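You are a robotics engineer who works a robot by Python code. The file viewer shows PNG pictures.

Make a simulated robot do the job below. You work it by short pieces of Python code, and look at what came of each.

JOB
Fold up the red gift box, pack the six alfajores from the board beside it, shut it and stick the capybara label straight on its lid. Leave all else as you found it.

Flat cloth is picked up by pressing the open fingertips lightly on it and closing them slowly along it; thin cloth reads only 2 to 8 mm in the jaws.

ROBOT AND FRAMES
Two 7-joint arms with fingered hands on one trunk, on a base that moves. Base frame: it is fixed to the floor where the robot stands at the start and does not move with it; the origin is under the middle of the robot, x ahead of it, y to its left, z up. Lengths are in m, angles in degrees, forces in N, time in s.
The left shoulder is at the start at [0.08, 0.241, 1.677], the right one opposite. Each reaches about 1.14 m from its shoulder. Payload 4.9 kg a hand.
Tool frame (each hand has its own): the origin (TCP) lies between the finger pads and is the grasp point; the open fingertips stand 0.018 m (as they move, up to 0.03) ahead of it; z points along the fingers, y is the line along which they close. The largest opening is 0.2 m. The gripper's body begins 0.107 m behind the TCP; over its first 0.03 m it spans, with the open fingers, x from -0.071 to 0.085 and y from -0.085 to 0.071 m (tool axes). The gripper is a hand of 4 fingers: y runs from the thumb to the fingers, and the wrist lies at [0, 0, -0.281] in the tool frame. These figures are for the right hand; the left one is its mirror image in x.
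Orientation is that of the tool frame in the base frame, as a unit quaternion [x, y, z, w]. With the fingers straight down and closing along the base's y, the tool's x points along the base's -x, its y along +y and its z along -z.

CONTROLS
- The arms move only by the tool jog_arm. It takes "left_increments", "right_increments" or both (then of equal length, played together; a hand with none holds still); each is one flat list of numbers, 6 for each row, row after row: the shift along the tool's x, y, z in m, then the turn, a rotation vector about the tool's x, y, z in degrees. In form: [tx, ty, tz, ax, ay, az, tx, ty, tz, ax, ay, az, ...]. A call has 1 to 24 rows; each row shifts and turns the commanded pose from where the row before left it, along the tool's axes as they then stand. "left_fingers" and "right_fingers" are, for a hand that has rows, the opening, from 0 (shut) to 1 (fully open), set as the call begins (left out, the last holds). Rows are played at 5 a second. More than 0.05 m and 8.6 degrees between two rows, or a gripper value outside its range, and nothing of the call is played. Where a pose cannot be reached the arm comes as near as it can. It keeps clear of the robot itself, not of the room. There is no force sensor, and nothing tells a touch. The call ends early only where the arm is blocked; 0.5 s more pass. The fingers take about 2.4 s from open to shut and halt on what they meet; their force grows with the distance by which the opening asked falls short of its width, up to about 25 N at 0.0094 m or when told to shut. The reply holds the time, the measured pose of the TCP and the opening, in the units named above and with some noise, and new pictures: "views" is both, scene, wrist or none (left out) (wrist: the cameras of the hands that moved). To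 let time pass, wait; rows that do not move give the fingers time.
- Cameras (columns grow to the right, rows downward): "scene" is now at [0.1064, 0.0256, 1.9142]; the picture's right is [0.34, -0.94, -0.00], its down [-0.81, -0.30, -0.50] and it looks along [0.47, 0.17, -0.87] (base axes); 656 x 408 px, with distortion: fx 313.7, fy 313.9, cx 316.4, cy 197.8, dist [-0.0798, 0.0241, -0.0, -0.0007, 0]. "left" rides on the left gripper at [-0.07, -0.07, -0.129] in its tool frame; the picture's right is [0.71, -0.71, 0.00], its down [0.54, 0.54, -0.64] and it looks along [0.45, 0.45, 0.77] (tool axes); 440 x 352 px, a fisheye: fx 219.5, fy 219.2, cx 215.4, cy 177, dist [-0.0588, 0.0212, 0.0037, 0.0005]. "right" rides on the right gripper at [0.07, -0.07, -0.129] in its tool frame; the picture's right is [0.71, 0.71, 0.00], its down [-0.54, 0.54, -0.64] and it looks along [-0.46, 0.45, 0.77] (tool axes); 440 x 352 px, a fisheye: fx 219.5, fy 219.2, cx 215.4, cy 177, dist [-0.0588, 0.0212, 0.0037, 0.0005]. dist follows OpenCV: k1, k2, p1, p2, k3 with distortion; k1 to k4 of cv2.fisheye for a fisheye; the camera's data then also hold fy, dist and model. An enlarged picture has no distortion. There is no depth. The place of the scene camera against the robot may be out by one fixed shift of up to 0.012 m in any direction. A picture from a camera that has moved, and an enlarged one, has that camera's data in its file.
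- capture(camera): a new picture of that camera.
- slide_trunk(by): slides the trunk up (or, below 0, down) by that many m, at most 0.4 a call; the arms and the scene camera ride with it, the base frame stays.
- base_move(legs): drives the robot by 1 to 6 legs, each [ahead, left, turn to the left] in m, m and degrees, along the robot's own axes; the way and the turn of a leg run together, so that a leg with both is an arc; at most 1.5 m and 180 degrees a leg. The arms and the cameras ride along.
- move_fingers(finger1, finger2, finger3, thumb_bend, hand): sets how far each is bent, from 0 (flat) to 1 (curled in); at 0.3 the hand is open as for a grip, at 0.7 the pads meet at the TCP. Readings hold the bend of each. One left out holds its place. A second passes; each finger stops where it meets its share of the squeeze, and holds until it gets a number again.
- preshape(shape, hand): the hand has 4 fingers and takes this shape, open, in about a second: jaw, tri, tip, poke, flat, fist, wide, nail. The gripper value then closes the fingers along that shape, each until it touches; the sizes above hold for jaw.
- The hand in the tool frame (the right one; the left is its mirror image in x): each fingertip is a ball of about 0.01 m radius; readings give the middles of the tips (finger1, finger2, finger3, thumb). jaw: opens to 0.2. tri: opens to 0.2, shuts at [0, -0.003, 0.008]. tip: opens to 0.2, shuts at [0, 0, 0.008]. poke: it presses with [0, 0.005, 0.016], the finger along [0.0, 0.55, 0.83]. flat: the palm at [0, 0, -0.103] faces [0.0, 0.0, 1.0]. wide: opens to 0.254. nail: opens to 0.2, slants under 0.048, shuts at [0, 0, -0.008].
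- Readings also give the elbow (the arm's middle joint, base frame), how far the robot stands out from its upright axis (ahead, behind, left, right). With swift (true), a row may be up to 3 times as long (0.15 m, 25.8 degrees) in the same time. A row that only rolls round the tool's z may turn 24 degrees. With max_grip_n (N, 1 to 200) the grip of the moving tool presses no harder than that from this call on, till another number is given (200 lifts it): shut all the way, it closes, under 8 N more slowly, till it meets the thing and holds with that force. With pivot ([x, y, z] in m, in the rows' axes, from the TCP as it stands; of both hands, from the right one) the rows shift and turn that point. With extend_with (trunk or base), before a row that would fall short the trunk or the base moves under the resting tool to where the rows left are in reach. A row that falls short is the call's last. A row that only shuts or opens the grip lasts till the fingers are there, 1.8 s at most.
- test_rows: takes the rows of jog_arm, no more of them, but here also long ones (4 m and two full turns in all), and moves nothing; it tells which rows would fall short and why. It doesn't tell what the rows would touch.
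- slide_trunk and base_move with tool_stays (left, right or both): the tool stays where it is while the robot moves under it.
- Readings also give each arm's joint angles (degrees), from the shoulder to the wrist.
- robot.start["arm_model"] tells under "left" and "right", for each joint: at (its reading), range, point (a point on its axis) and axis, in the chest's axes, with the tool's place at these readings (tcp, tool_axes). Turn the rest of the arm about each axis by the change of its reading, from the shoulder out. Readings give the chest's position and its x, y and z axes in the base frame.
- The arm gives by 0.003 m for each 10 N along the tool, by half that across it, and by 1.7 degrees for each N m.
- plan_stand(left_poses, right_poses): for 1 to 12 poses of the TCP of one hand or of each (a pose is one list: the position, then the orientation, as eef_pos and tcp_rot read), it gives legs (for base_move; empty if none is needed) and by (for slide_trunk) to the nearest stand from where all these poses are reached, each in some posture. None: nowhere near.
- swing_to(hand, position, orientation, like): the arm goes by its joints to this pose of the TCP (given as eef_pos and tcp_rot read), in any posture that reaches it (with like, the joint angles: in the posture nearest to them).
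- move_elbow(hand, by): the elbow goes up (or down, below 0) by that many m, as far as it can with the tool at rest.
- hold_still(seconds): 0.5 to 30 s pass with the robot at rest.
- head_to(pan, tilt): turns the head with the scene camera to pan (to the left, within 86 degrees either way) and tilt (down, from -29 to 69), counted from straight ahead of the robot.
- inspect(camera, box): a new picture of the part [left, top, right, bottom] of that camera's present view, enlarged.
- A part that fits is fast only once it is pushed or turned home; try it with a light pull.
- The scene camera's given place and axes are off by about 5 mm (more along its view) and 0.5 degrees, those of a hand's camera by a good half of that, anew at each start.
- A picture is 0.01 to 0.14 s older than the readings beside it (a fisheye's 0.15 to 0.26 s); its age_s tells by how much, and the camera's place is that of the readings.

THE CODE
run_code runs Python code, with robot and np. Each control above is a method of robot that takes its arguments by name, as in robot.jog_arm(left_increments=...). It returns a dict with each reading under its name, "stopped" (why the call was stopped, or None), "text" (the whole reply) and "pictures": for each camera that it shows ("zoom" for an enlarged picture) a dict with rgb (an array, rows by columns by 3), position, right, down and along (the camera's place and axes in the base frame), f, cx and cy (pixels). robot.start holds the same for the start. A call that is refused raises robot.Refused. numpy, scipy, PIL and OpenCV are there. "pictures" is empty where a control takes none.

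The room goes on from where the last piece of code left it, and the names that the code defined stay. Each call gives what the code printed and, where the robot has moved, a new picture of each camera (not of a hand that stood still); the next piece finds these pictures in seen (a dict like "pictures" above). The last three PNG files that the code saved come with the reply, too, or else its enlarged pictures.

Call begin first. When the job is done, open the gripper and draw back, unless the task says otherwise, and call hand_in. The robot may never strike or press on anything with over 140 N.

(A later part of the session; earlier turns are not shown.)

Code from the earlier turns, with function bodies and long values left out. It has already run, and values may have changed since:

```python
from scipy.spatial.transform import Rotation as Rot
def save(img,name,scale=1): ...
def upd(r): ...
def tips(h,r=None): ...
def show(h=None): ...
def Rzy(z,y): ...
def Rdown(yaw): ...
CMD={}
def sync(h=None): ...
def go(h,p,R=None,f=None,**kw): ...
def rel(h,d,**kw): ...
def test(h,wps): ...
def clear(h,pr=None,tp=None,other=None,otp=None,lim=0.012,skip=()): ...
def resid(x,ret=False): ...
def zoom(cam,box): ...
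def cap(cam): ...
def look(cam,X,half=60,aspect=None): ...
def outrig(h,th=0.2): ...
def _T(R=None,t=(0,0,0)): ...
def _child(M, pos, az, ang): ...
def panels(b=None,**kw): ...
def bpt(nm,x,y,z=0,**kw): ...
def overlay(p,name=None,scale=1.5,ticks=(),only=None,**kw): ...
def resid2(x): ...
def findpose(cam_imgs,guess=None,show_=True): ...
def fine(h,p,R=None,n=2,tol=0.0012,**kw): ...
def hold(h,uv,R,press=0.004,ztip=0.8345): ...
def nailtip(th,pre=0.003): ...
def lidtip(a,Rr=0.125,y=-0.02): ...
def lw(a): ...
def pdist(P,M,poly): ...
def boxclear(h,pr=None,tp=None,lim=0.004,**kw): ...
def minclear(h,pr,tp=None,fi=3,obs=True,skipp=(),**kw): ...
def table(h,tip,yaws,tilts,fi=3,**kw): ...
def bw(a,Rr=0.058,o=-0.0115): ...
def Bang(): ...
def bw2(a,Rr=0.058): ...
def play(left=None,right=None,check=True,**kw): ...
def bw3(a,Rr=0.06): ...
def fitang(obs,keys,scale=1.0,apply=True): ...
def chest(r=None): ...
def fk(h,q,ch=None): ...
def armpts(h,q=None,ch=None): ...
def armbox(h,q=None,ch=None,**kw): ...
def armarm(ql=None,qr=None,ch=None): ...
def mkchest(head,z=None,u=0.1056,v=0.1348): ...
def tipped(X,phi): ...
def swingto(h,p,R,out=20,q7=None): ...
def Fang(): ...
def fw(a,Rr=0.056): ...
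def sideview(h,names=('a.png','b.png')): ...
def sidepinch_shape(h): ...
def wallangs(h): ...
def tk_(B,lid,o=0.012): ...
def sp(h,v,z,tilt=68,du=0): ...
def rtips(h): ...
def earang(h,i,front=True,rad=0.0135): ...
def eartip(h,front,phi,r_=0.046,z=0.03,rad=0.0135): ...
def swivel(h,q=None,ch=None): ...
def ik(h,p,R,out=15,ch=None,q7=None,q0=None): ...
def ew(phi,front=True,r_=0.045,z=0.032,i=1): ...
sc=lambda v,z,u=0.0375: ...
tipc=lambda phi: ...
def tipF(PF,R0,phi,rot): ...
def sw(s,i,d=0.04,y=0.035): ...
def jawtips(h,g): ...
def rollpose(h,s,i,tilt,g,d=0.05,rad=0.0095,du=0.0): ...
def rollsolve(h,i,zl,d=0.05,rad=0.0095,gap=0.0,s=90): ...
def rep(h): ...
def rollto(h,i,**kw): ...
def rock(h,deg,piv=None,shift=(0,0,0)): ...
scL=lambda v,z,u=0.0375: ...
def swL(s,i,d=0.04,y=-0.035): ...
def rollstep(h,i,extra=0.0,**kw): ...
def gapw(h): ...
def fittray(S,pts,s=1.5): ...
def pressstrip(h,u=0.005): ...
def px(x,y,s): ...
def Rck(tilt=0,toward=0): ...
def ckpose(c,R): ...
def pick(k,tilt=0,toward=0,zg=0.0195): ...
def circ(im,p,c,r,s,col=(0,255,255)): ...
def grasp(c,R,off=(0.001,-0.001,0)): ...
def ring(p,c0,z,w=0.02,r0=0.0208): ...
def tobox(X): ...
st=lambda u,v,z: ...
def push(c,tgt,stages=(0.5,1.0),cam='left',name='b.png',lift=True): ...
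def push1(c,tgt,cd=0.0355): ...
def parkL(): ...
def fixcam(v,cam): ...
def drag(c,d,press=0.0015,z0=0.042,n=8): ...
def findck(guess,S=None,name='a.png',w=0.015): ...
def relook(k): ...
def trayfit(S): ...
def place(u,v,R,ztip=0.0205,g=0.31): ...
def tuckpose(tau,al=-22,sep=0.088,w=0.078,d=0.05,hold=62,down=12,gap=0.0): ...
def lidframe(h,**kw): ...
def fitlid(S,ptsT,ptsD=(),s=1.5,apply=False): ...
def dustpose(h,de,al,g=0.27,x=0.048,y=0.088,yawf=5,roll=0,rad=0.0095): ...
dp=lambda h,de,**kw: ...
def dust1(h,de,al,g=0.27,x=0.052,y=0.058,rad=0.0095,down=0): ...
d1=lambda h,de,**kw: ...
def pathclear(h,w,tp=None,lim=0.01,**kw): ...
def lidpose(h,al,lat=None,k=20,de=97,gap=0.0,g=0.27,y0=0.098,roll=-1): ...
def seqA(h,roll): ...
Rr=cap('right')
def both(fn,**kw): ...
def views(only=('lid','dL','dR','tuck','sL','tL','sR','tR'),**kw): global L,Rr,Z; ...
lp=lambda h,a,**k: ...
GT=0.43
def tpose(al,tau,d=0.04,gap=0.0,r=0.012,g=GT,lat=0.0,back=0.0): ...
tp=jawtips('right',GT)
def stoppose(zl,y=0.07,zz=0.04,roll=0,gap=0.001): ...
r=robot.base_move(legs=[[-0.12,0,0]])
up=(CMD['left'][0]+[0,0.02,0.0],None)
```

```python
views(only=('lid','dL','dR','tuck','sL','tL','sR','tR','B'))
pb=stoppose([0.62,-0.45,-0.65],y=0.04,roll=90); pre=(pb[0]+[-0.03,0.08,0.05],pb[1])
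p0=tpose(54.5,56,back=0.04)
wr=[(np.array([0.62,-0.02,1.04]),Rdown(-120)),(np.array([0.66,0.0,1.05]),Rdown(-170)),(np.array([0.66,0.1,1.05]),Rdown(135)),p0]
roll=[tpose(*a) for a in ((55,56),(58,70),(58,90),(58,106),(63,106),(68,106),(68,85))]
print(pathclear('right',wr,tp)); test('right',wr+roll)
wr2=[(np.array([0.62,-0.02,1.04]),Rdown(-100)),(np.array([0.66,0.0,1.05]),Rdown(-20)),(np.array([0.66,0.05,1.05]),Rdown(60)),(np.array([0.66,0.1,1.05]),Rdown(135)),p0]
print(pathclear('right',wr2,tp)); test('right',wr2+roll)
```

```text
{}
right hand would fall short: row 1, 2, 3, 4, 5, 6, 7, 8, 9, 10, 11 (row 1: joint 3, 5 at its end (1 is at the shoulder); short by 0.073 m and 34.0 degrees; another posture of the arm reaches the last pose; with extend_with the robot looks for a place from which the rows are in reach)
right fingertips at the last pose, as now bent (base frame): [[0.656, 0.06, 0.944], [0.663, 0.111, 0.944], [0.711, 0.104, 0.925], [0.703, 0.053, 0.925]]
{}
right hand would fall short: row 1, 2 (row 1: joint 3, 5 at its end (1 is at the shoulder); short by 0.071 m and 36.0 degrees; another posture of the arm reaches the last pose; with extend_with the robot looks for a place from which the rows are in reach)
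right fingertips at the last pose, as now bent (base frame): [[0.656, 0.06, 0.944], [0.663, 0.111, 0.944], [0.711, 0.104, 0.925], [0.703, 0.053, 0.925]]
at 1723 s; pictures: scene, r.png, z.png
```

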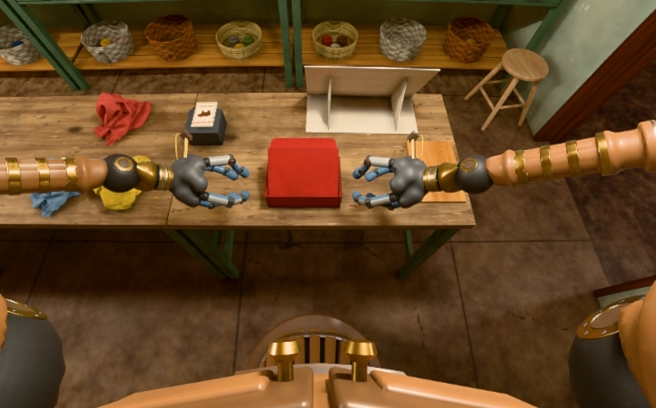

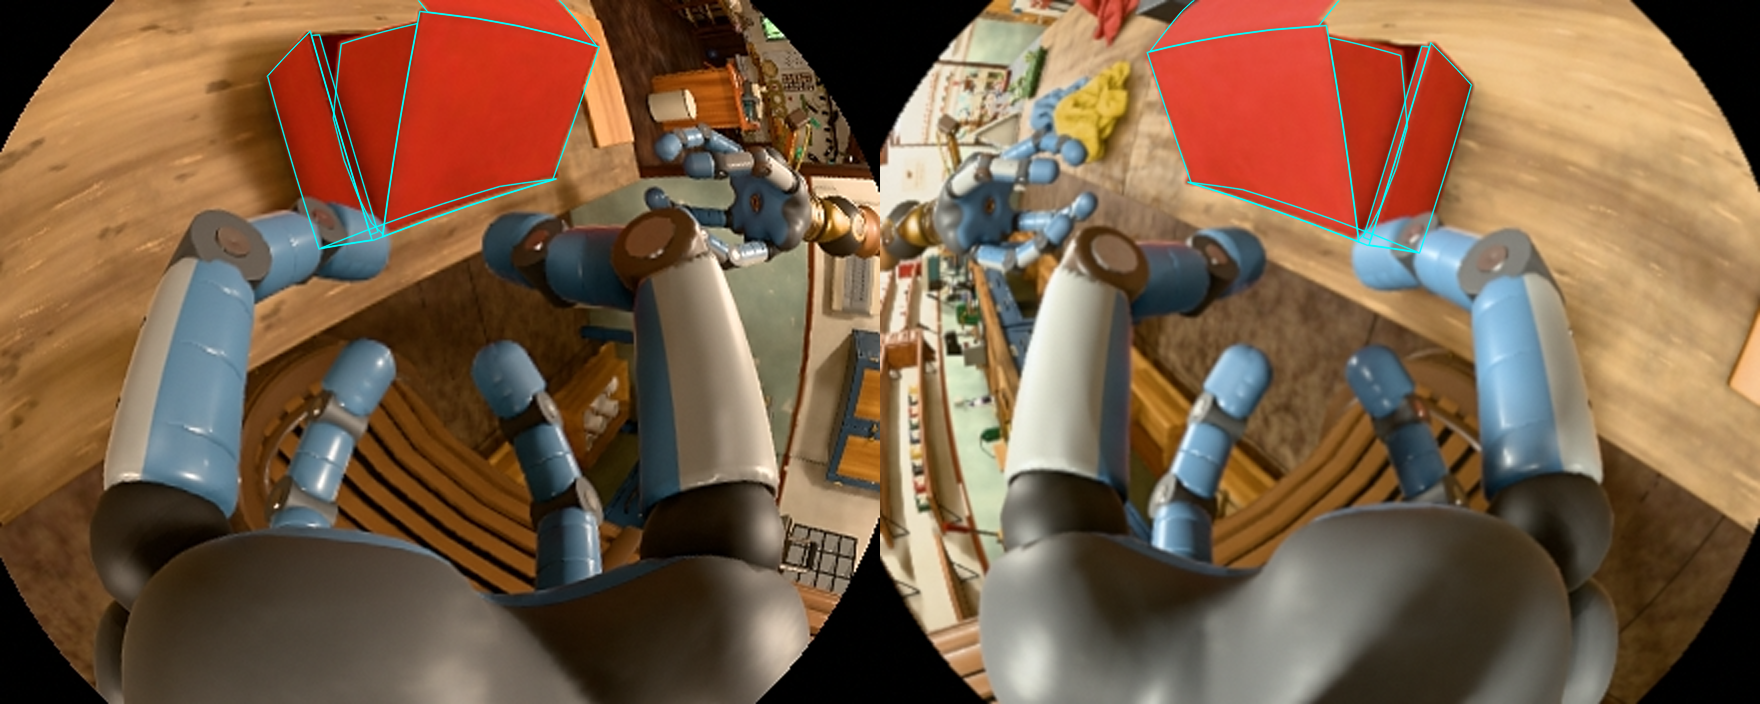

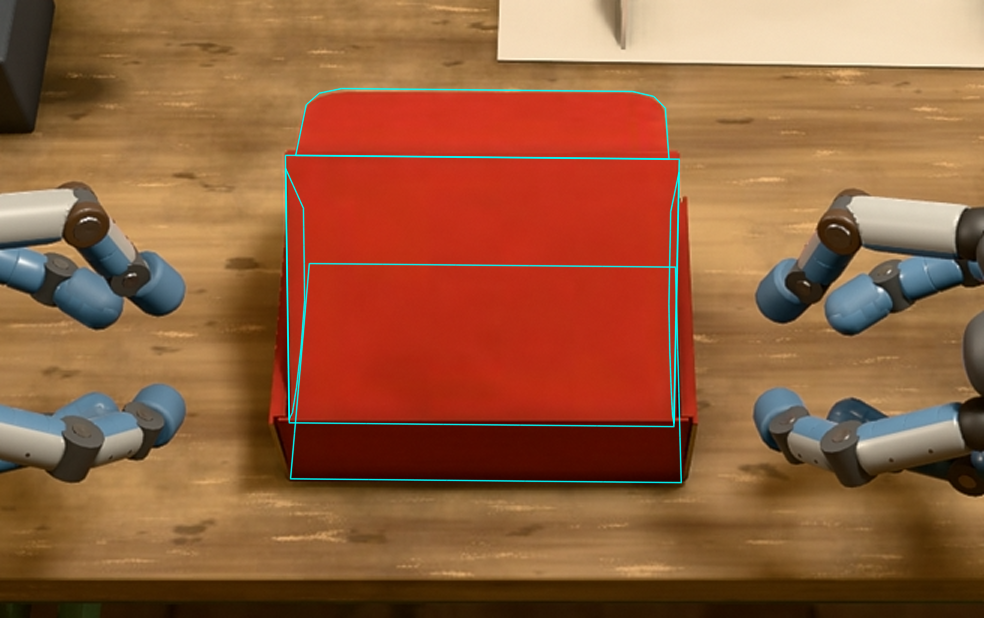

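```python
wr=[(np.array([0.6,-0.04,1.0]),lidpose('right',40)[1]),(np.array([0.62,-0.06,1.0]),d1('right',0)[1]),(np.array([0.66,-0.06,1.02]),Rdown(0)),(np.array([0.66,-0.02,1.04]),Rdown(70)),(np.array([0.66,0.1,1.05]),Rdown(135)),p0]
print(pathclear('right',wr,tp)); test('right',wr+roll)
wl=[(CMD['left'][0]+[0,0.02,0.0],None),pre]
print(pathclear('left',wl+[pb],jawtips('left',0.0))); test('left',wl+[pb])
```

```text
{}
every row is in reach
right fingertips at the last pose, as now bent (base frame): [[0.656, 0.06, 0.944], [0.663, 0.111, 0.944], [0.711, 0.104, 0.925], [0.704, 0.053, 0.925]]
{'B:f1': 0.001, 'B:f1T': 0.001, 'B:thT': 0.001, 'B:th': 0.001, 'lid:thT': 0.008, 'lid:th': 0.001, 'lid:f1': 0.009}
every row is in reach
left fingertips at the last pose, as now bent (base frame): [[0.569, 0.169, 0.86], [0.527, 0.157, 0.833], [0.521, 0.115, 0.864], [0.564, 0.127, 0.89]]
at 1723 s; pictures: scene
```

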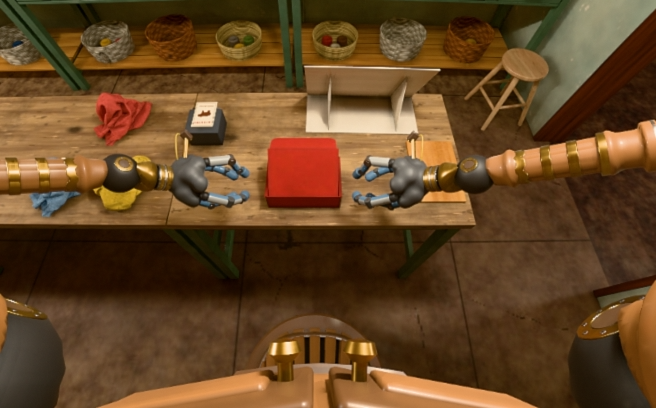

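```python
pb=stoppose([0.7,-0.45,-0.55],y=0.04,zz=0.043,roll=90,gap=0.001); pre=(pb[0]+[-0.03,0.08,0.05],pb[1])
wl=[(CMD['left'][0]+[0,0.02,0.0],None),pre,(pb[0]+[-0.015,0,0],pb[1])]
print(pathclear('left',wl+[pb],jawtips('left',0.0))); test('left',wl+[pb])
play(right=wr,rf=GT)
go('left',*wl[0],f=0.02,quiet=True); play(left=wl[1:]); upd(robot.hold_still(seconds=0.5))
rep('left'); rep('right'); show()
views(only=('lid','dL','dR','tuck','sL','tL','sR','tR','B','F'))
```

```text
{'B:f1': 0.002, 'B:f1T': 0.001, 'B:thT': 0.001, 'B:th': 0.002, 'lid:thT': 0.008, 'lid:th': 0.003}
left hand would fall short: row 3 (row 3: joint 3, 5 at its end (1 is at the shoulder); short by 0.06 m and 0.0 degrees; another posture of the arm reaches the last pose; with extend_with the robot looks for a place from which the rows are in reach)
left fingertips at the last pose, as now bent (base frame): [[0.568, 0.17, 0.863], [0.529, 0.153, 0.834], [0.523, 0.113, 0.867], [0.563, 0.131, 0.896]]
right at [0.6581 0.1768 1.0224] err [0.0014 0.0008 0.0005] 0.3 deg
left at [0.4924 0.2798 0.9067] err [-0.0088  0.0599  0.0383] 0.4 deg

Traceback (most recent call last):
  File "code240", line 5, in <module>
    go('left',*wl[0],f=0.02,quiet=True); play(left=wl[1:]); upd(robot.hold_still(seconds=0.5))
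                                         ~~~~^^^^^^^^^^^^^
  File "code60", line 19, in play
    return _play(left=left,right=right,**kw)
  File "code56", line 28, in play
    raise RuntimeError('move fell short')
RuntimeError: move fell short
at 1740 s; pictures: scene, right, left
```

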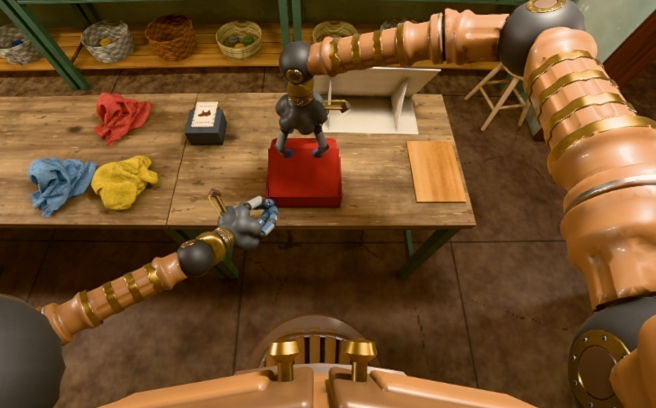

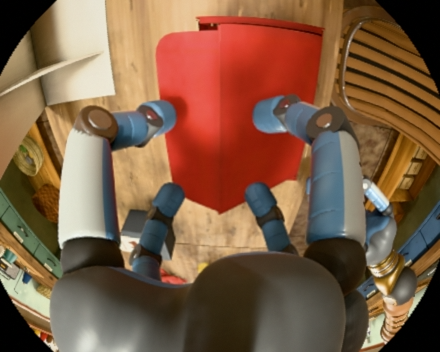

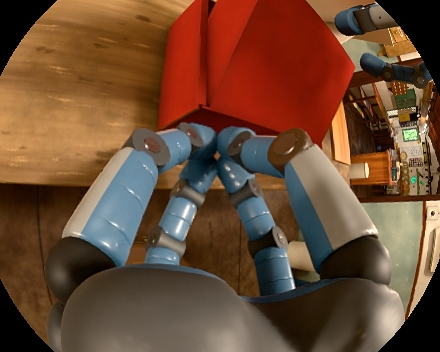

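```python
show()
for zl in ([0.62,-0.45,-0.65],[0.62,-0.6,-0.5],[0.64,-0.65,-0.4]):
  for y in (0.04,0.07):
    pb=stoppose(zl,y=y,zz=0.043,roll=90)
    print(zl,y); test('left',[(CMD['left'][0],pb[1]),(pb[0]+[-0.015,0,0],pb[1]),pb])
```

```text
left p [0.4924 0.2798 0.9067] z [ 0.702 -0.451 -0.551] y [-0.5    0.24  -0.833] gap 0.0042 bend [0.69, 0.69, 0.69, 0.69] q [96.8, 51.9, -147.1, 119.5, 162.7, 26.1, 56.6]
right p [0.6557 0.1754 1.023 ] z [ 0.078  0.001 -0.997] y [-0.705  0.707 -0.054] gap 0.0847 bend [0.53, 0.53, 0.53, 0.53] q [15.6, 85.2, -111.8, 90.4, 79.8, -67.2, -56.6]
[0.62, -0.45, -0.65] 0.04
every row is in reach
left fingertips at the last pose, as now bent (base frame): [[0.554, 0.152, 0.864], [0.54, 0.147, 0.854], [0.538, 0.133, 0.865], [0.553, 0.137, 0.874]]
[0.62, -0.45, -0.65] 0.07
every row is in reach
left fingertips at the last pose, as now bent (base frame): [[0.558, 0.182, 0.864], [0.544, 0.177, 0.854], [0.542, 0.163, 0.865], [0.557, 0.166, 0.874]]
[0.62, -0.6, -0.5] 0.04
every row is in reach
left fingertips at the last pose, as now bent (base frame): [[0.554, 0.152, 0.861], [0.539, 0.144, 0.854], [0.538, 0.133, 0.868], [0.553, 0.139, 0.875]]
[0.62, -0.6, -0.5] 0.07
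every row is in reach
left fingertips at the last pose, as now bent (base frame): [[0.558, 0.181, 0.861], [0.543, 0.174, 0.854], [0.542, 0.163, 0.867], [0.557, 0.169, 0.875]]
[0.64, -0.65, -0.4] 0.04
every row is in reach
left fingertips at the last pose, as now bent (base frame): [[0.554, 0.151, 0.86], [0.539, 0.142, 0.854], [0.539, 0.134, 0.869], [0.553, 0.141, 0.875]]
[0.64, -0.65, -0.4] 0.07
every row is in reach
left fingertips at the last pose, as now bent (base frame): [[0.558, 0.181, 0.86], [0.543, 0.172, 0.853], [0.543, 0.163, 0.869], [0.557, 0.171, 0.875]]
at 1740 s; pictures: scene
```

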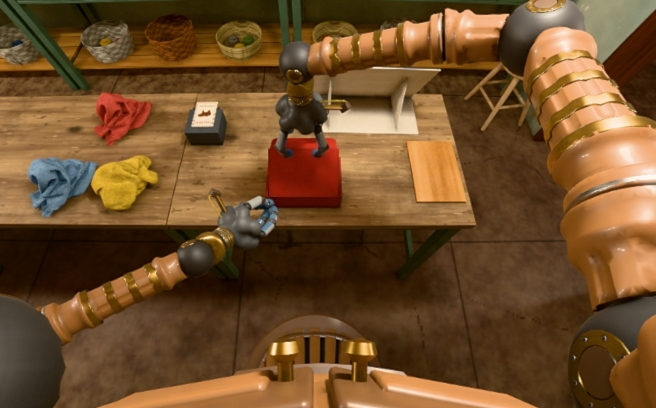

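```python
pb=stoppose([0.62,-0.6,-0.5],y=0.05,zz=0.045,roll=90,gap=0.002)
wl=[(CMD['left'][0],pb[1]),(pb[0]+[-0.015,0,0],pb[1])]
print(pathclear('left',wl+[pb],jawtips('left',0.02)))
play(left=wl); show('left')
fine('left',pb[0]+[-0.004,0,0],pb[1]); go('left',*pb,quiet=True); upd(robot.hold_still(seconds=0.5))
rep('left'); rep('right'); show()
views(only=('lid','dL','dR','tuck','sL','tL','sR','tR','B','F'))
```

```text
{'B:f1': 0.001, 'B:f1T': 0.001, 'B:thT': 0.0, 'B:th': 0.0, 'eBL:f1': 0.007, 'lid:thT': 0.005, 'lid:th': 0.001, 'sL:f1': 0.008}
left at [0.501  0.2301 0.8706] err [ 0.0006 -0.001   0.0006] 0.3 deg
left p [0.501  0.2301 0.8706] z [ 0.623 -0.603 -0.498] y [-0.553  0.111 -0.826] gap 0.0042 bend [0.69, 0.69, 0.69, 0.69] q [86.3, 50.5, -144.8, 109.2, 151.1, 14.0, 81.4]
left fine err [-0.0005  0.0005 -0.0009]
left tips [[-0.0873, 0.0597, 0.042], [-0.1016, 0.05, 0.0339], [-0.1002, 0.0402, 0.049], [-0.0866, 0.049, 0.0555]] bend [0.69, 0.69, 0.69, 0.69] errL [-0.0008 -0.0001  0.0006] errR [-0.0008 -0.0012  0.0011]
right tips [[0.0056, -0.0386, 0.1909], [0.0054, 0.0353, 0.1916], [0.0803, 0.0362, 0.1966], [0.0795, -0.0381, 0.1971]] bend [0.53, 0.53, 0.53, 0.53] errL [-0.0008 -0.0001  0.0006] errR [-0.0008 -0.0012  0.0011]
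left p [0.5146 0.231  0.8706] z [ 0.623 -0.603 -0.498] y [-0.553  0.111 -0.826] gap 0.0042 bend [0.69, 0.69, 0.69, 0.69] q [82.9, 51.3, -143.2, 108.1, 149.3, 14.6, 85.8]
right p [0.6559 0.1748 1.023 ] z [ 0.078  0.001 -0.997] y [-0.705  0.707 -0.054] gap 0.0847 bend [0.53, 0.53, 0.53, 0.53] q [15.6, 85.2, -111.8, 90.3, 79.8, -67.1, -56.7]
at 1743 s; pictures: scene, left, r.png, z.png
```

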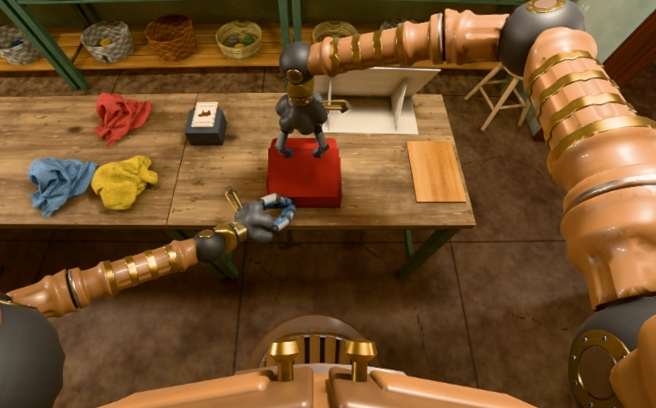

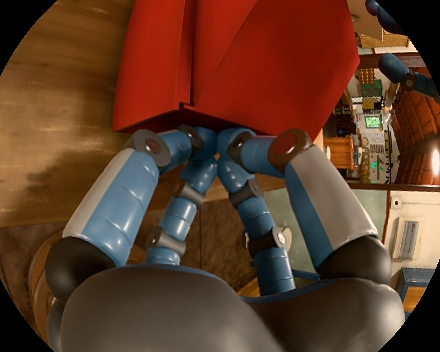

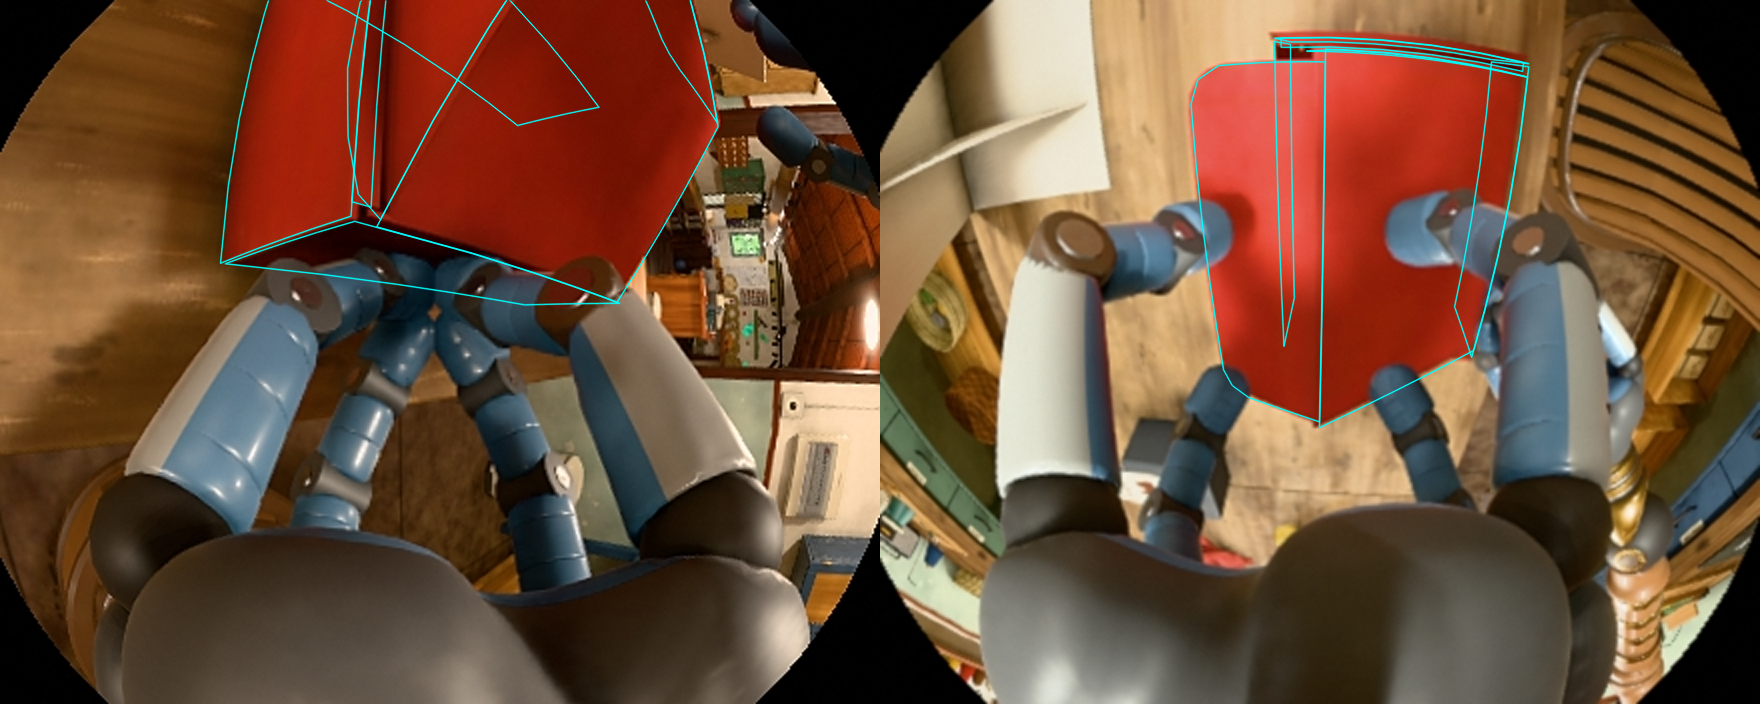

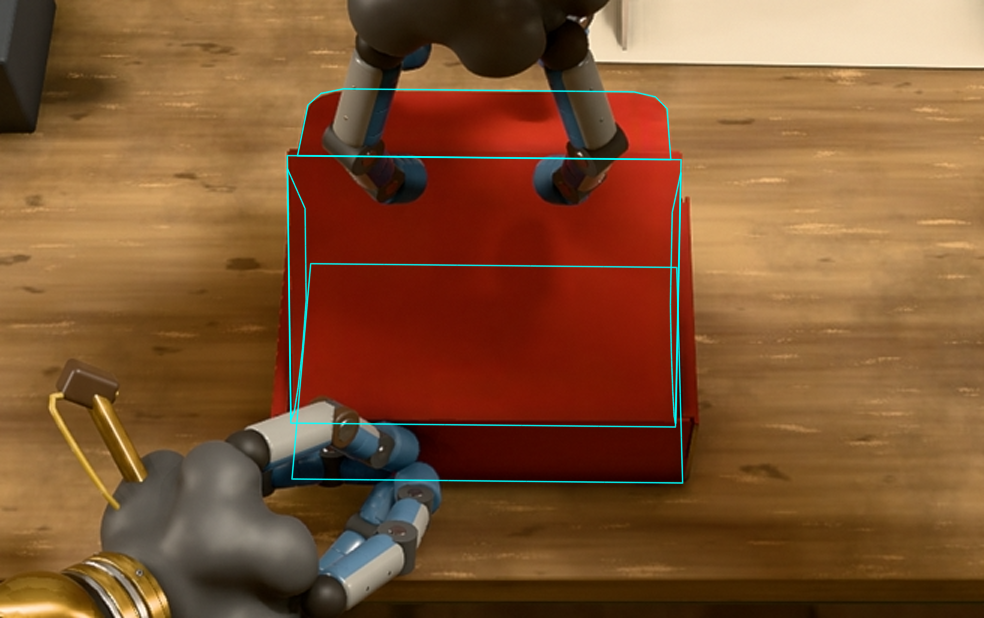

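```python
def rview(name='r.png',**kw):
    global Rr
    Rr=cap('right'); return overlay(Rr,name,scale=2.5,only=['lid','tuck','F','tR'],**kw)
play(right=[tpose(54.5,56,back=0.008)],quiet=True)
play(right=[tpose(55,t) for t in (56,63,70,78,85)],dl=0.005,da=3); upd(robot.hold_still(seconds=0.5))
rep('right'); rview(lid=55,tuck=85)
L=cap('left'); overlay(L,'l.png',scale=2,only=['lid','tuck','sL','B'],lid=55,tuck=85);
```

```text
right at [0.6562 0.1758 0.9718] err [ 0.0003 -0.0003  0.0029] 0.4 deg
right tips [[0.0042, -0.0374, 0.1476], [0.0044, 0.0365, 0.1485], [0.0789, 0.0364, 0.1369], [0.0778, -0.0371, 0.1378]] bend [0.53, 0.53, 0.53, 0.53] errL [-0.001  -0.0001  0.0006] errR [ 0.0003 -0.0002  0.0028]
at 1747 s; pictures: scene, right, r.png, l.png
```

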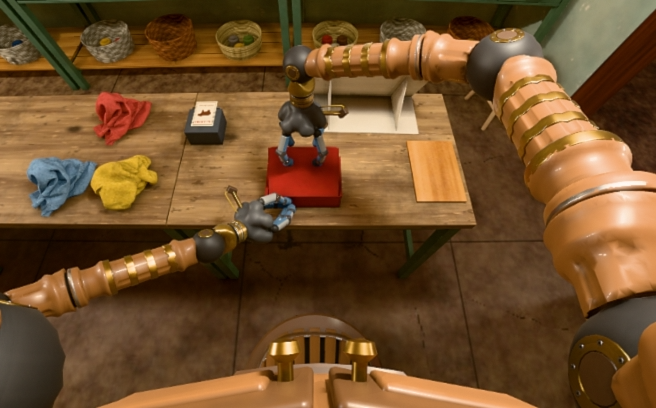

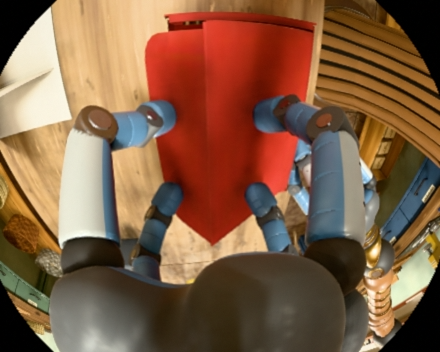

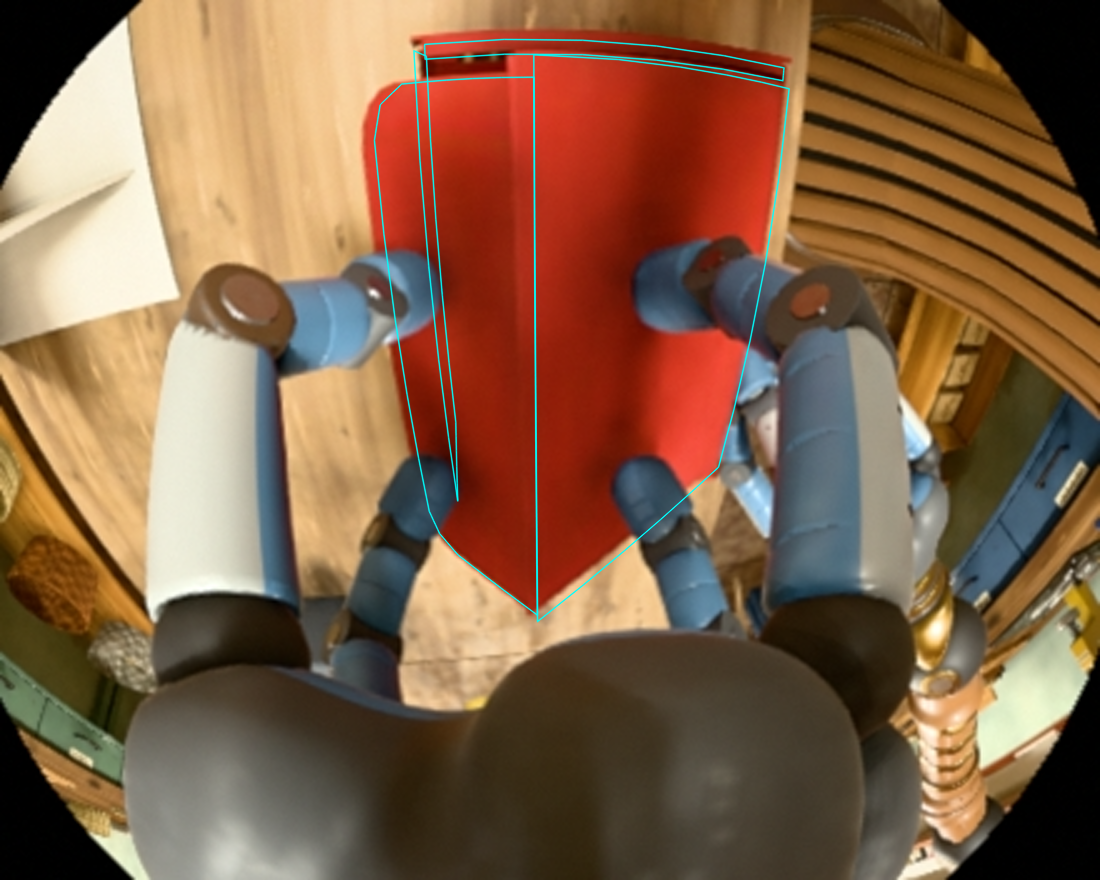

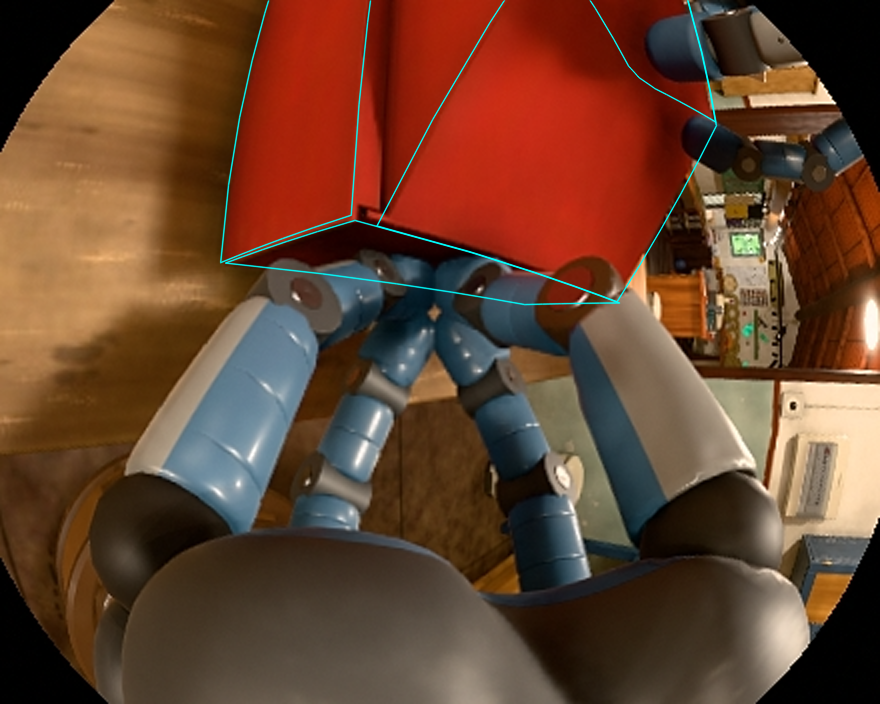

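```python
fitang([(Rr,'lid',.145,.1055,507,55,2.5),(Rr,'lid',.145,-.1055,533,613,2.5),(Rr,'tuck',.062,.094,373,98,2.5),(L,'lid',.145,.1055,702,110,2)][:3],['lid','tuck'],apply=False)
for al,t in ((58,76),(60,72)):
    M=np.linalg.inv(panels(lid=al,tuck=t)['tuck'][0]); print(al,t,(M@np.c_[tips('right'),np.ones(4)].T).T[2:,:3].round(4).tolist())
save(np.hstack([overlay(Rr,None,scale=2,only=['lid','tuck','F','tR'],lid=59,tuck=74),overlay(L,None,scale=2,only=['lid','tuck','sL','B'],lid=59,tuck=74)]),'r.png')
```

```text
{'lid': np.float64(57.2698), 'tuck': np.float64(83.3882)} res mm [2.1 2.1 2.2]
58 76 [[0.0327, -0.0364, -0.0118], [0.0312, 0.0371, -0.0116]]
60 72 [[0.0282, -0.0364, -0.0121], [0.0268, 0.0371, -0.012]]
at 1747 s; pictures: r.png
```

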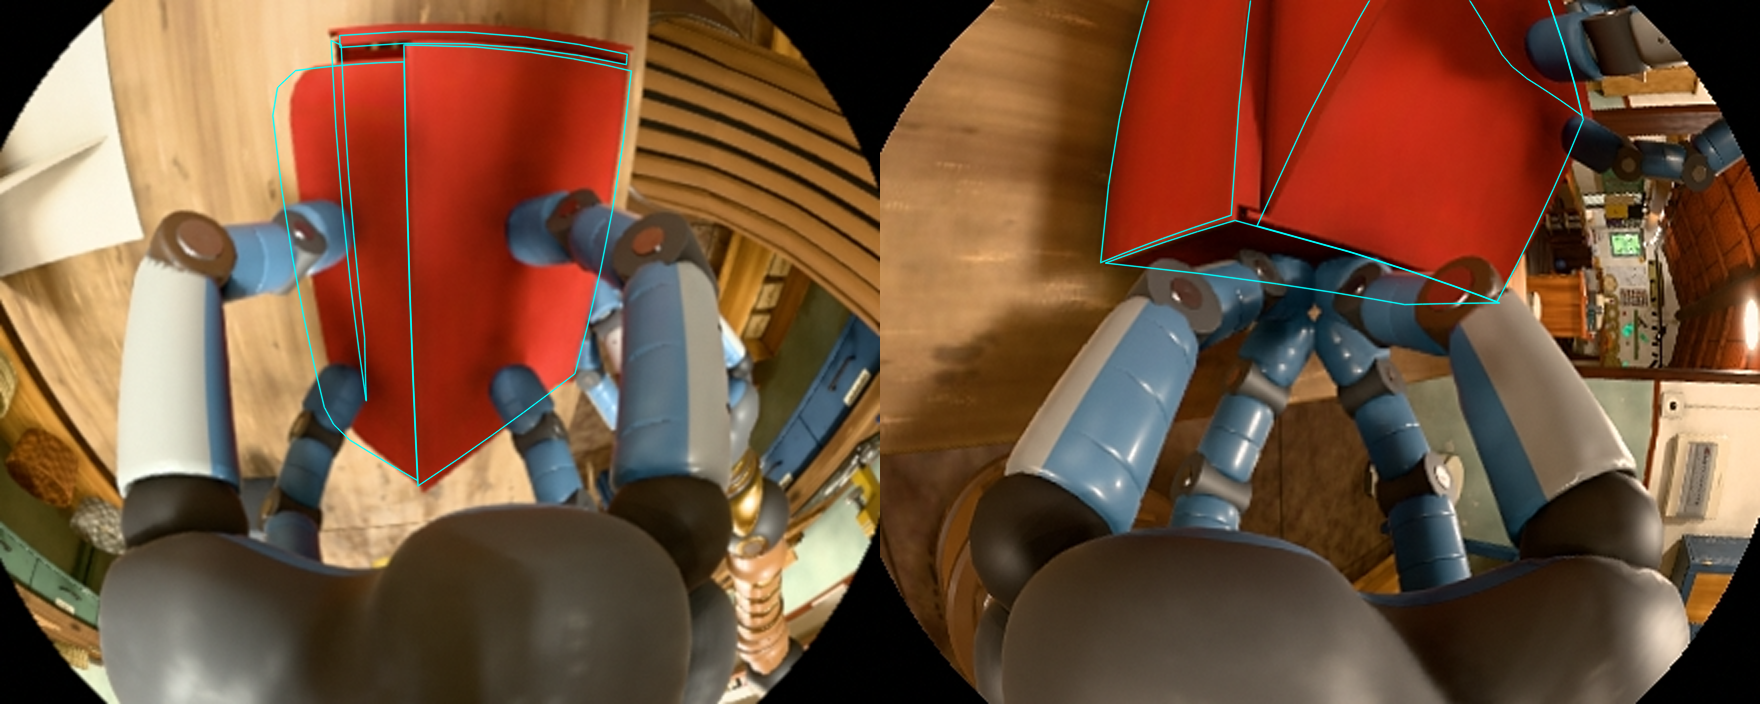

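```python
play(right=[tpose(a,t) for a,t in ((56,91),(57,97),(58,103))],dl=0.004,da=3); upd(robot.hold_still(seconds=0.5))
rep('right'); rview(lid=58,tuck=103)
zr=zoom('right',[120,0,280,110]); overlay(zr,'z.png',scale=1.5,only=['lid','tuck','F','tR'],lid=58,tuck=103);
```

```text
right at [0.6521 0.1758 0.9568] err [ 0.0008 -0.0002  0.0016] 0.6 deg
right tips [[-0.0003, -0.0372, 0.1368], [0.0004, 0.0367, 0.1373], [0.0726, 0.0376, 0.1185], [0.0728, -0.0376, 0.1186]] bend [0.53, 0.53, 0.53, 0.52] errL [-0.001  -0.      0.0007] errR [ 0.0007 -0.0001  0.0015]
at 1749 s; pictures: scene, right, r.png, z.png
```

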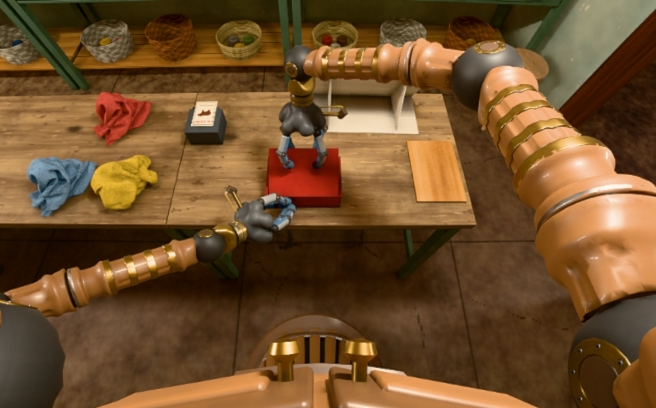

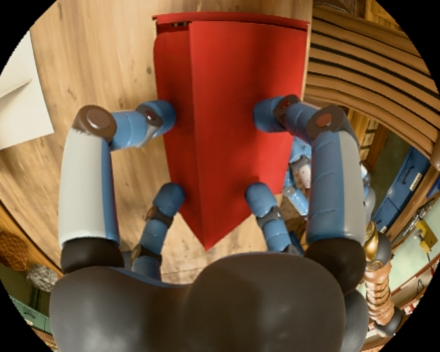

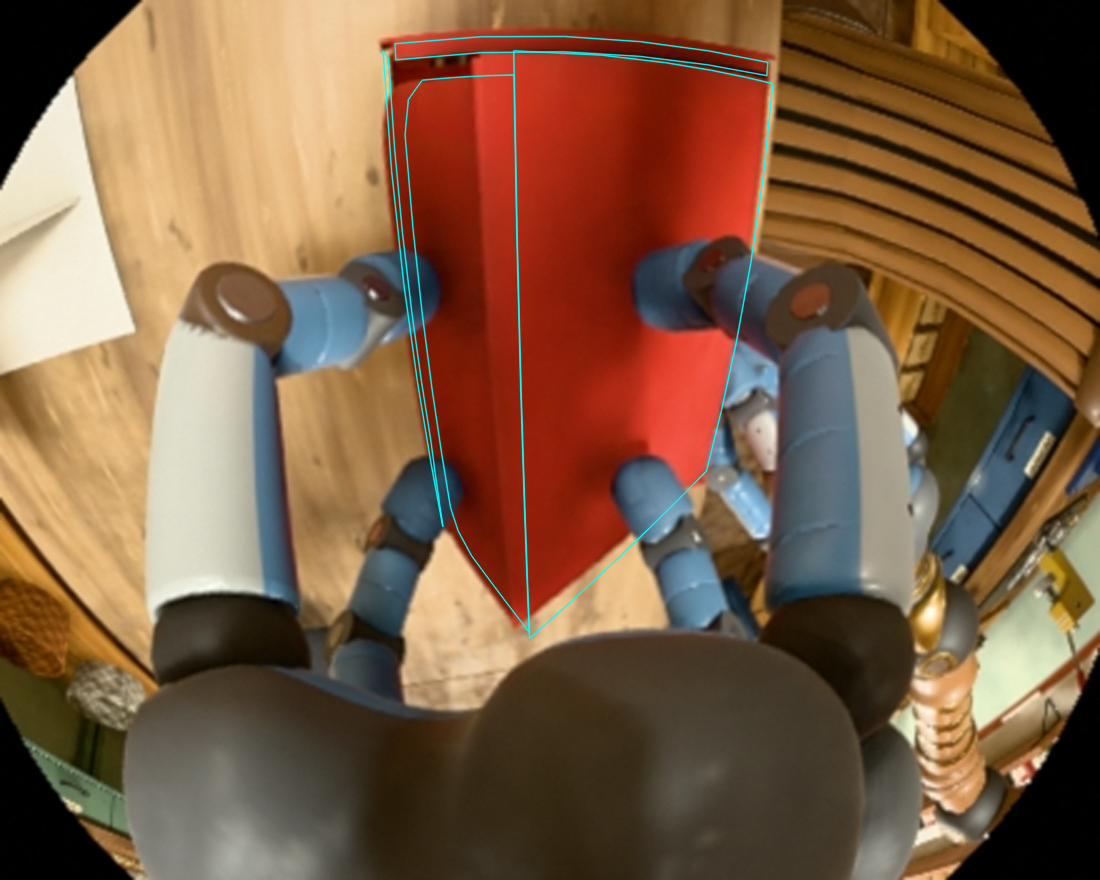

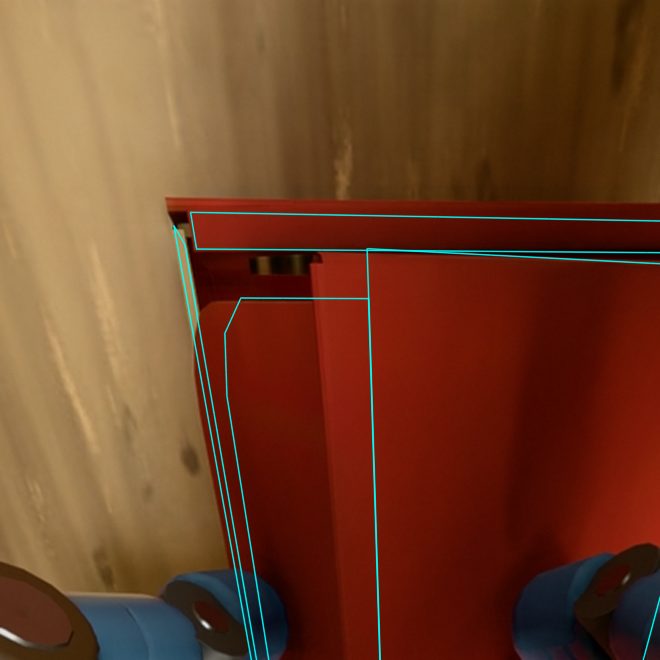

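```python
L=cap('left'); Z=look('scene',[0.61,0.17,0.93],45)
fitang([(zr,'lid',.1465,.1055,312,253,1.5),(Rr,'lid',.1465,-.1055,521,629,2.5),(zr,'tuck',.063,.094,201,312,1.5),(zr,'tuck',.067,.082,195,350,1.5)],['lid','tuck'],apply=False)
for al,t in ((62,96),(63,95),(64,93)):
    M=np.linalg.inv(panels(lid=al,tuck=t)['tuck'][0]); print(al,t,(M@np.c_[tips('right'),np.ones(4)].T).T[2:,:3].round(4).tolist(),tobox(bpt('tuck',0.067,0,lid=al,tuck=t)).round(4))
save(np.hstack([overlay(Rr,None,scale=2,only=['lid','tuck','F','tR'],lid=63,tuck=95),overlay(L,None,scale=2,only=['lid','tuck','sL','B'],lid=63,tuck=95)]),'r.png')
overlay(Z,'z.png',scale=1.5,only=['lid','tuck','base'],lid=63,tuck=95);
```

```text
{'lid': np.float64(60.94), 'tuck': np.float64(99.2699)} res mm [2.  2.8 3.5 8.5]
62 96 [[0.0297, -0.0376, -0.0097], [0.0296, 0.0376, -0.0099]] [ 0.0779 -0.      0.0803]
63 95 [[0.0272, -0.0376, -0.0094], [0.0271, 0.0376, -0.0096]] [ 0.0791 -0.      0.0781]
64 93 [[0.0248, -0.0376, -0.0088], [0.0248, 0.0376, -0.009]] [ 0.0813 -0.      0.0763]
at 1749 s; pictures: r.png, z.png
```

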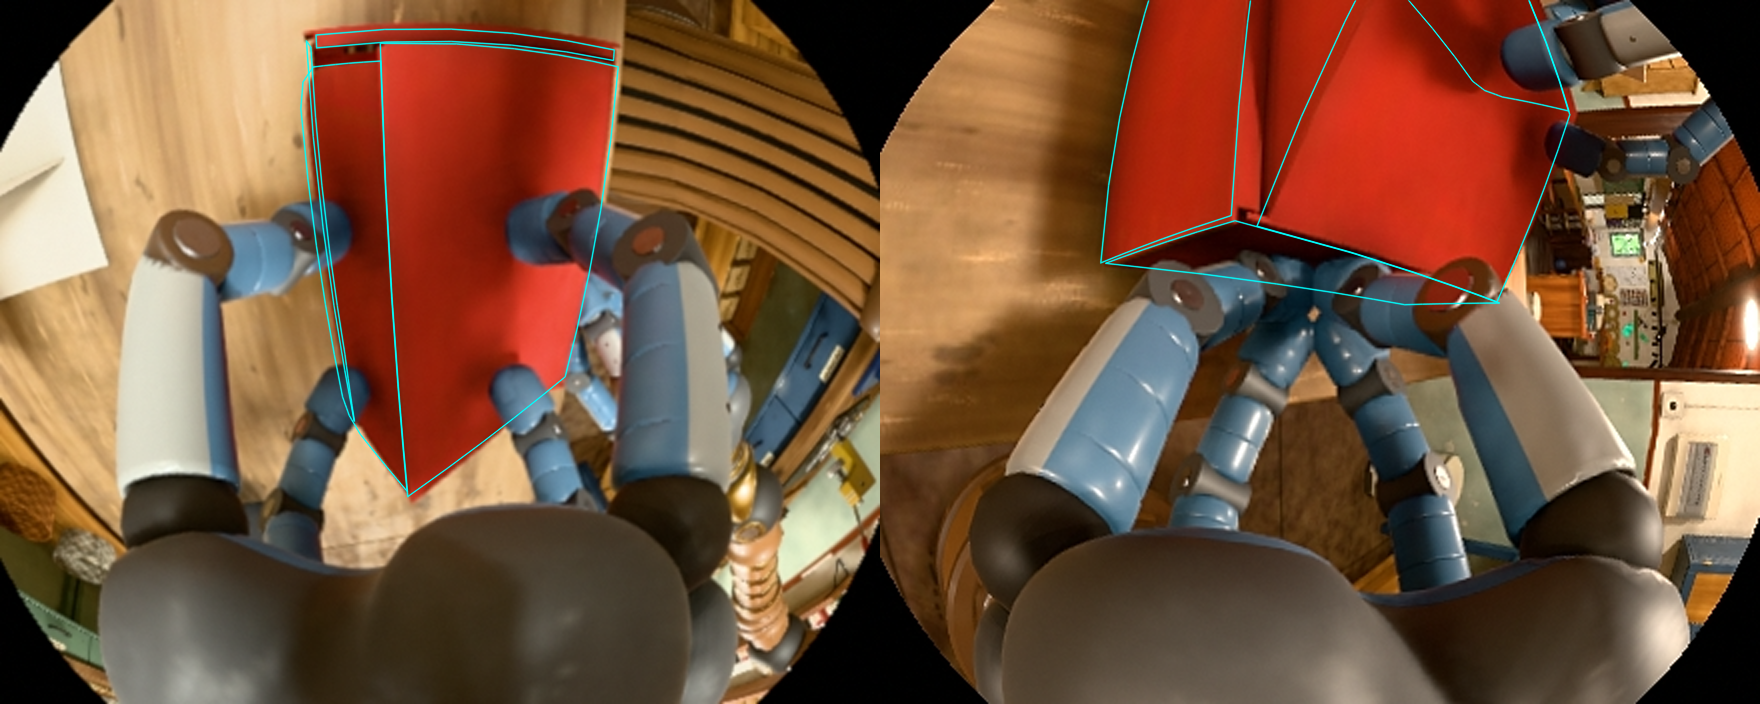

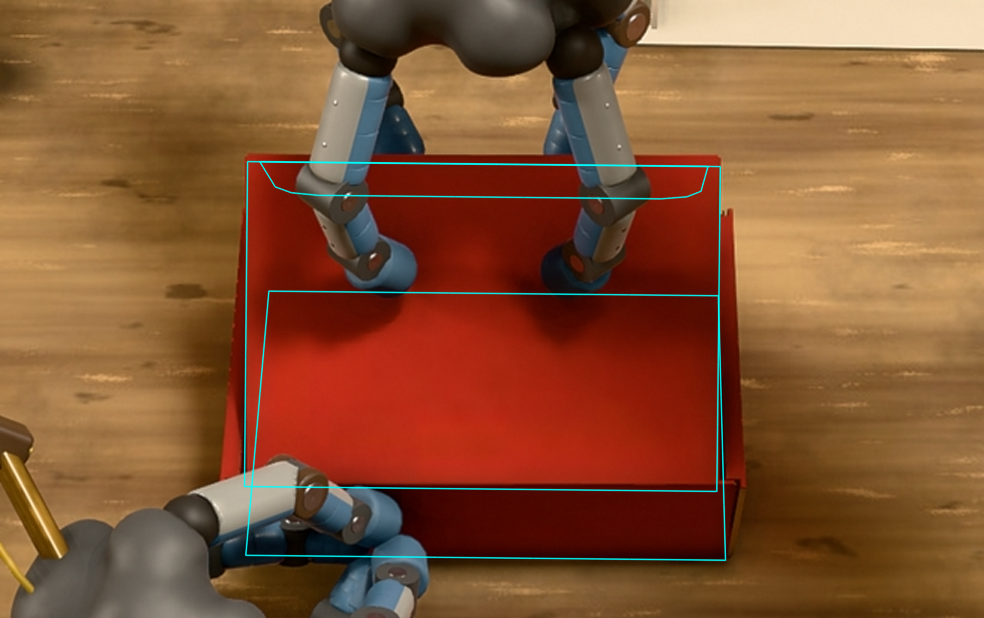

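```python
for i in range(2): rel('right',[-0.002,0,0],quiet=True)
upd(robot.hold_still(seconds=0.5)); rep('right')
a=rview(None,lid=61.5,tuck=104); save(Rr['rgb'],'r.png',2.5)
zr=zoom('right',[120,0,280,110]); save(np.hstack([overlay(zr,None,scale=1.5,only=[]),overlay(zr,None,scale=1.5,only=['lid','tuck','F','tR'],lid=61.5,tuck=104)]),'z.png')
```

```text
right tips [[-0.0053, -0.0375, 0.137], [-0.0048, 0.0364, 0.1376], [0.0674, 0.0375, 0.119], [0.0677, -0.0378, 0.119]] bend [0.53, 0.53, 0.53, 0.52] errL [-0.0013 -0.0001  0.0007] errR [-0.0004 -0.0003  0.0019]
at 1751 s; pictures: scene, right, r.png, z.png
```

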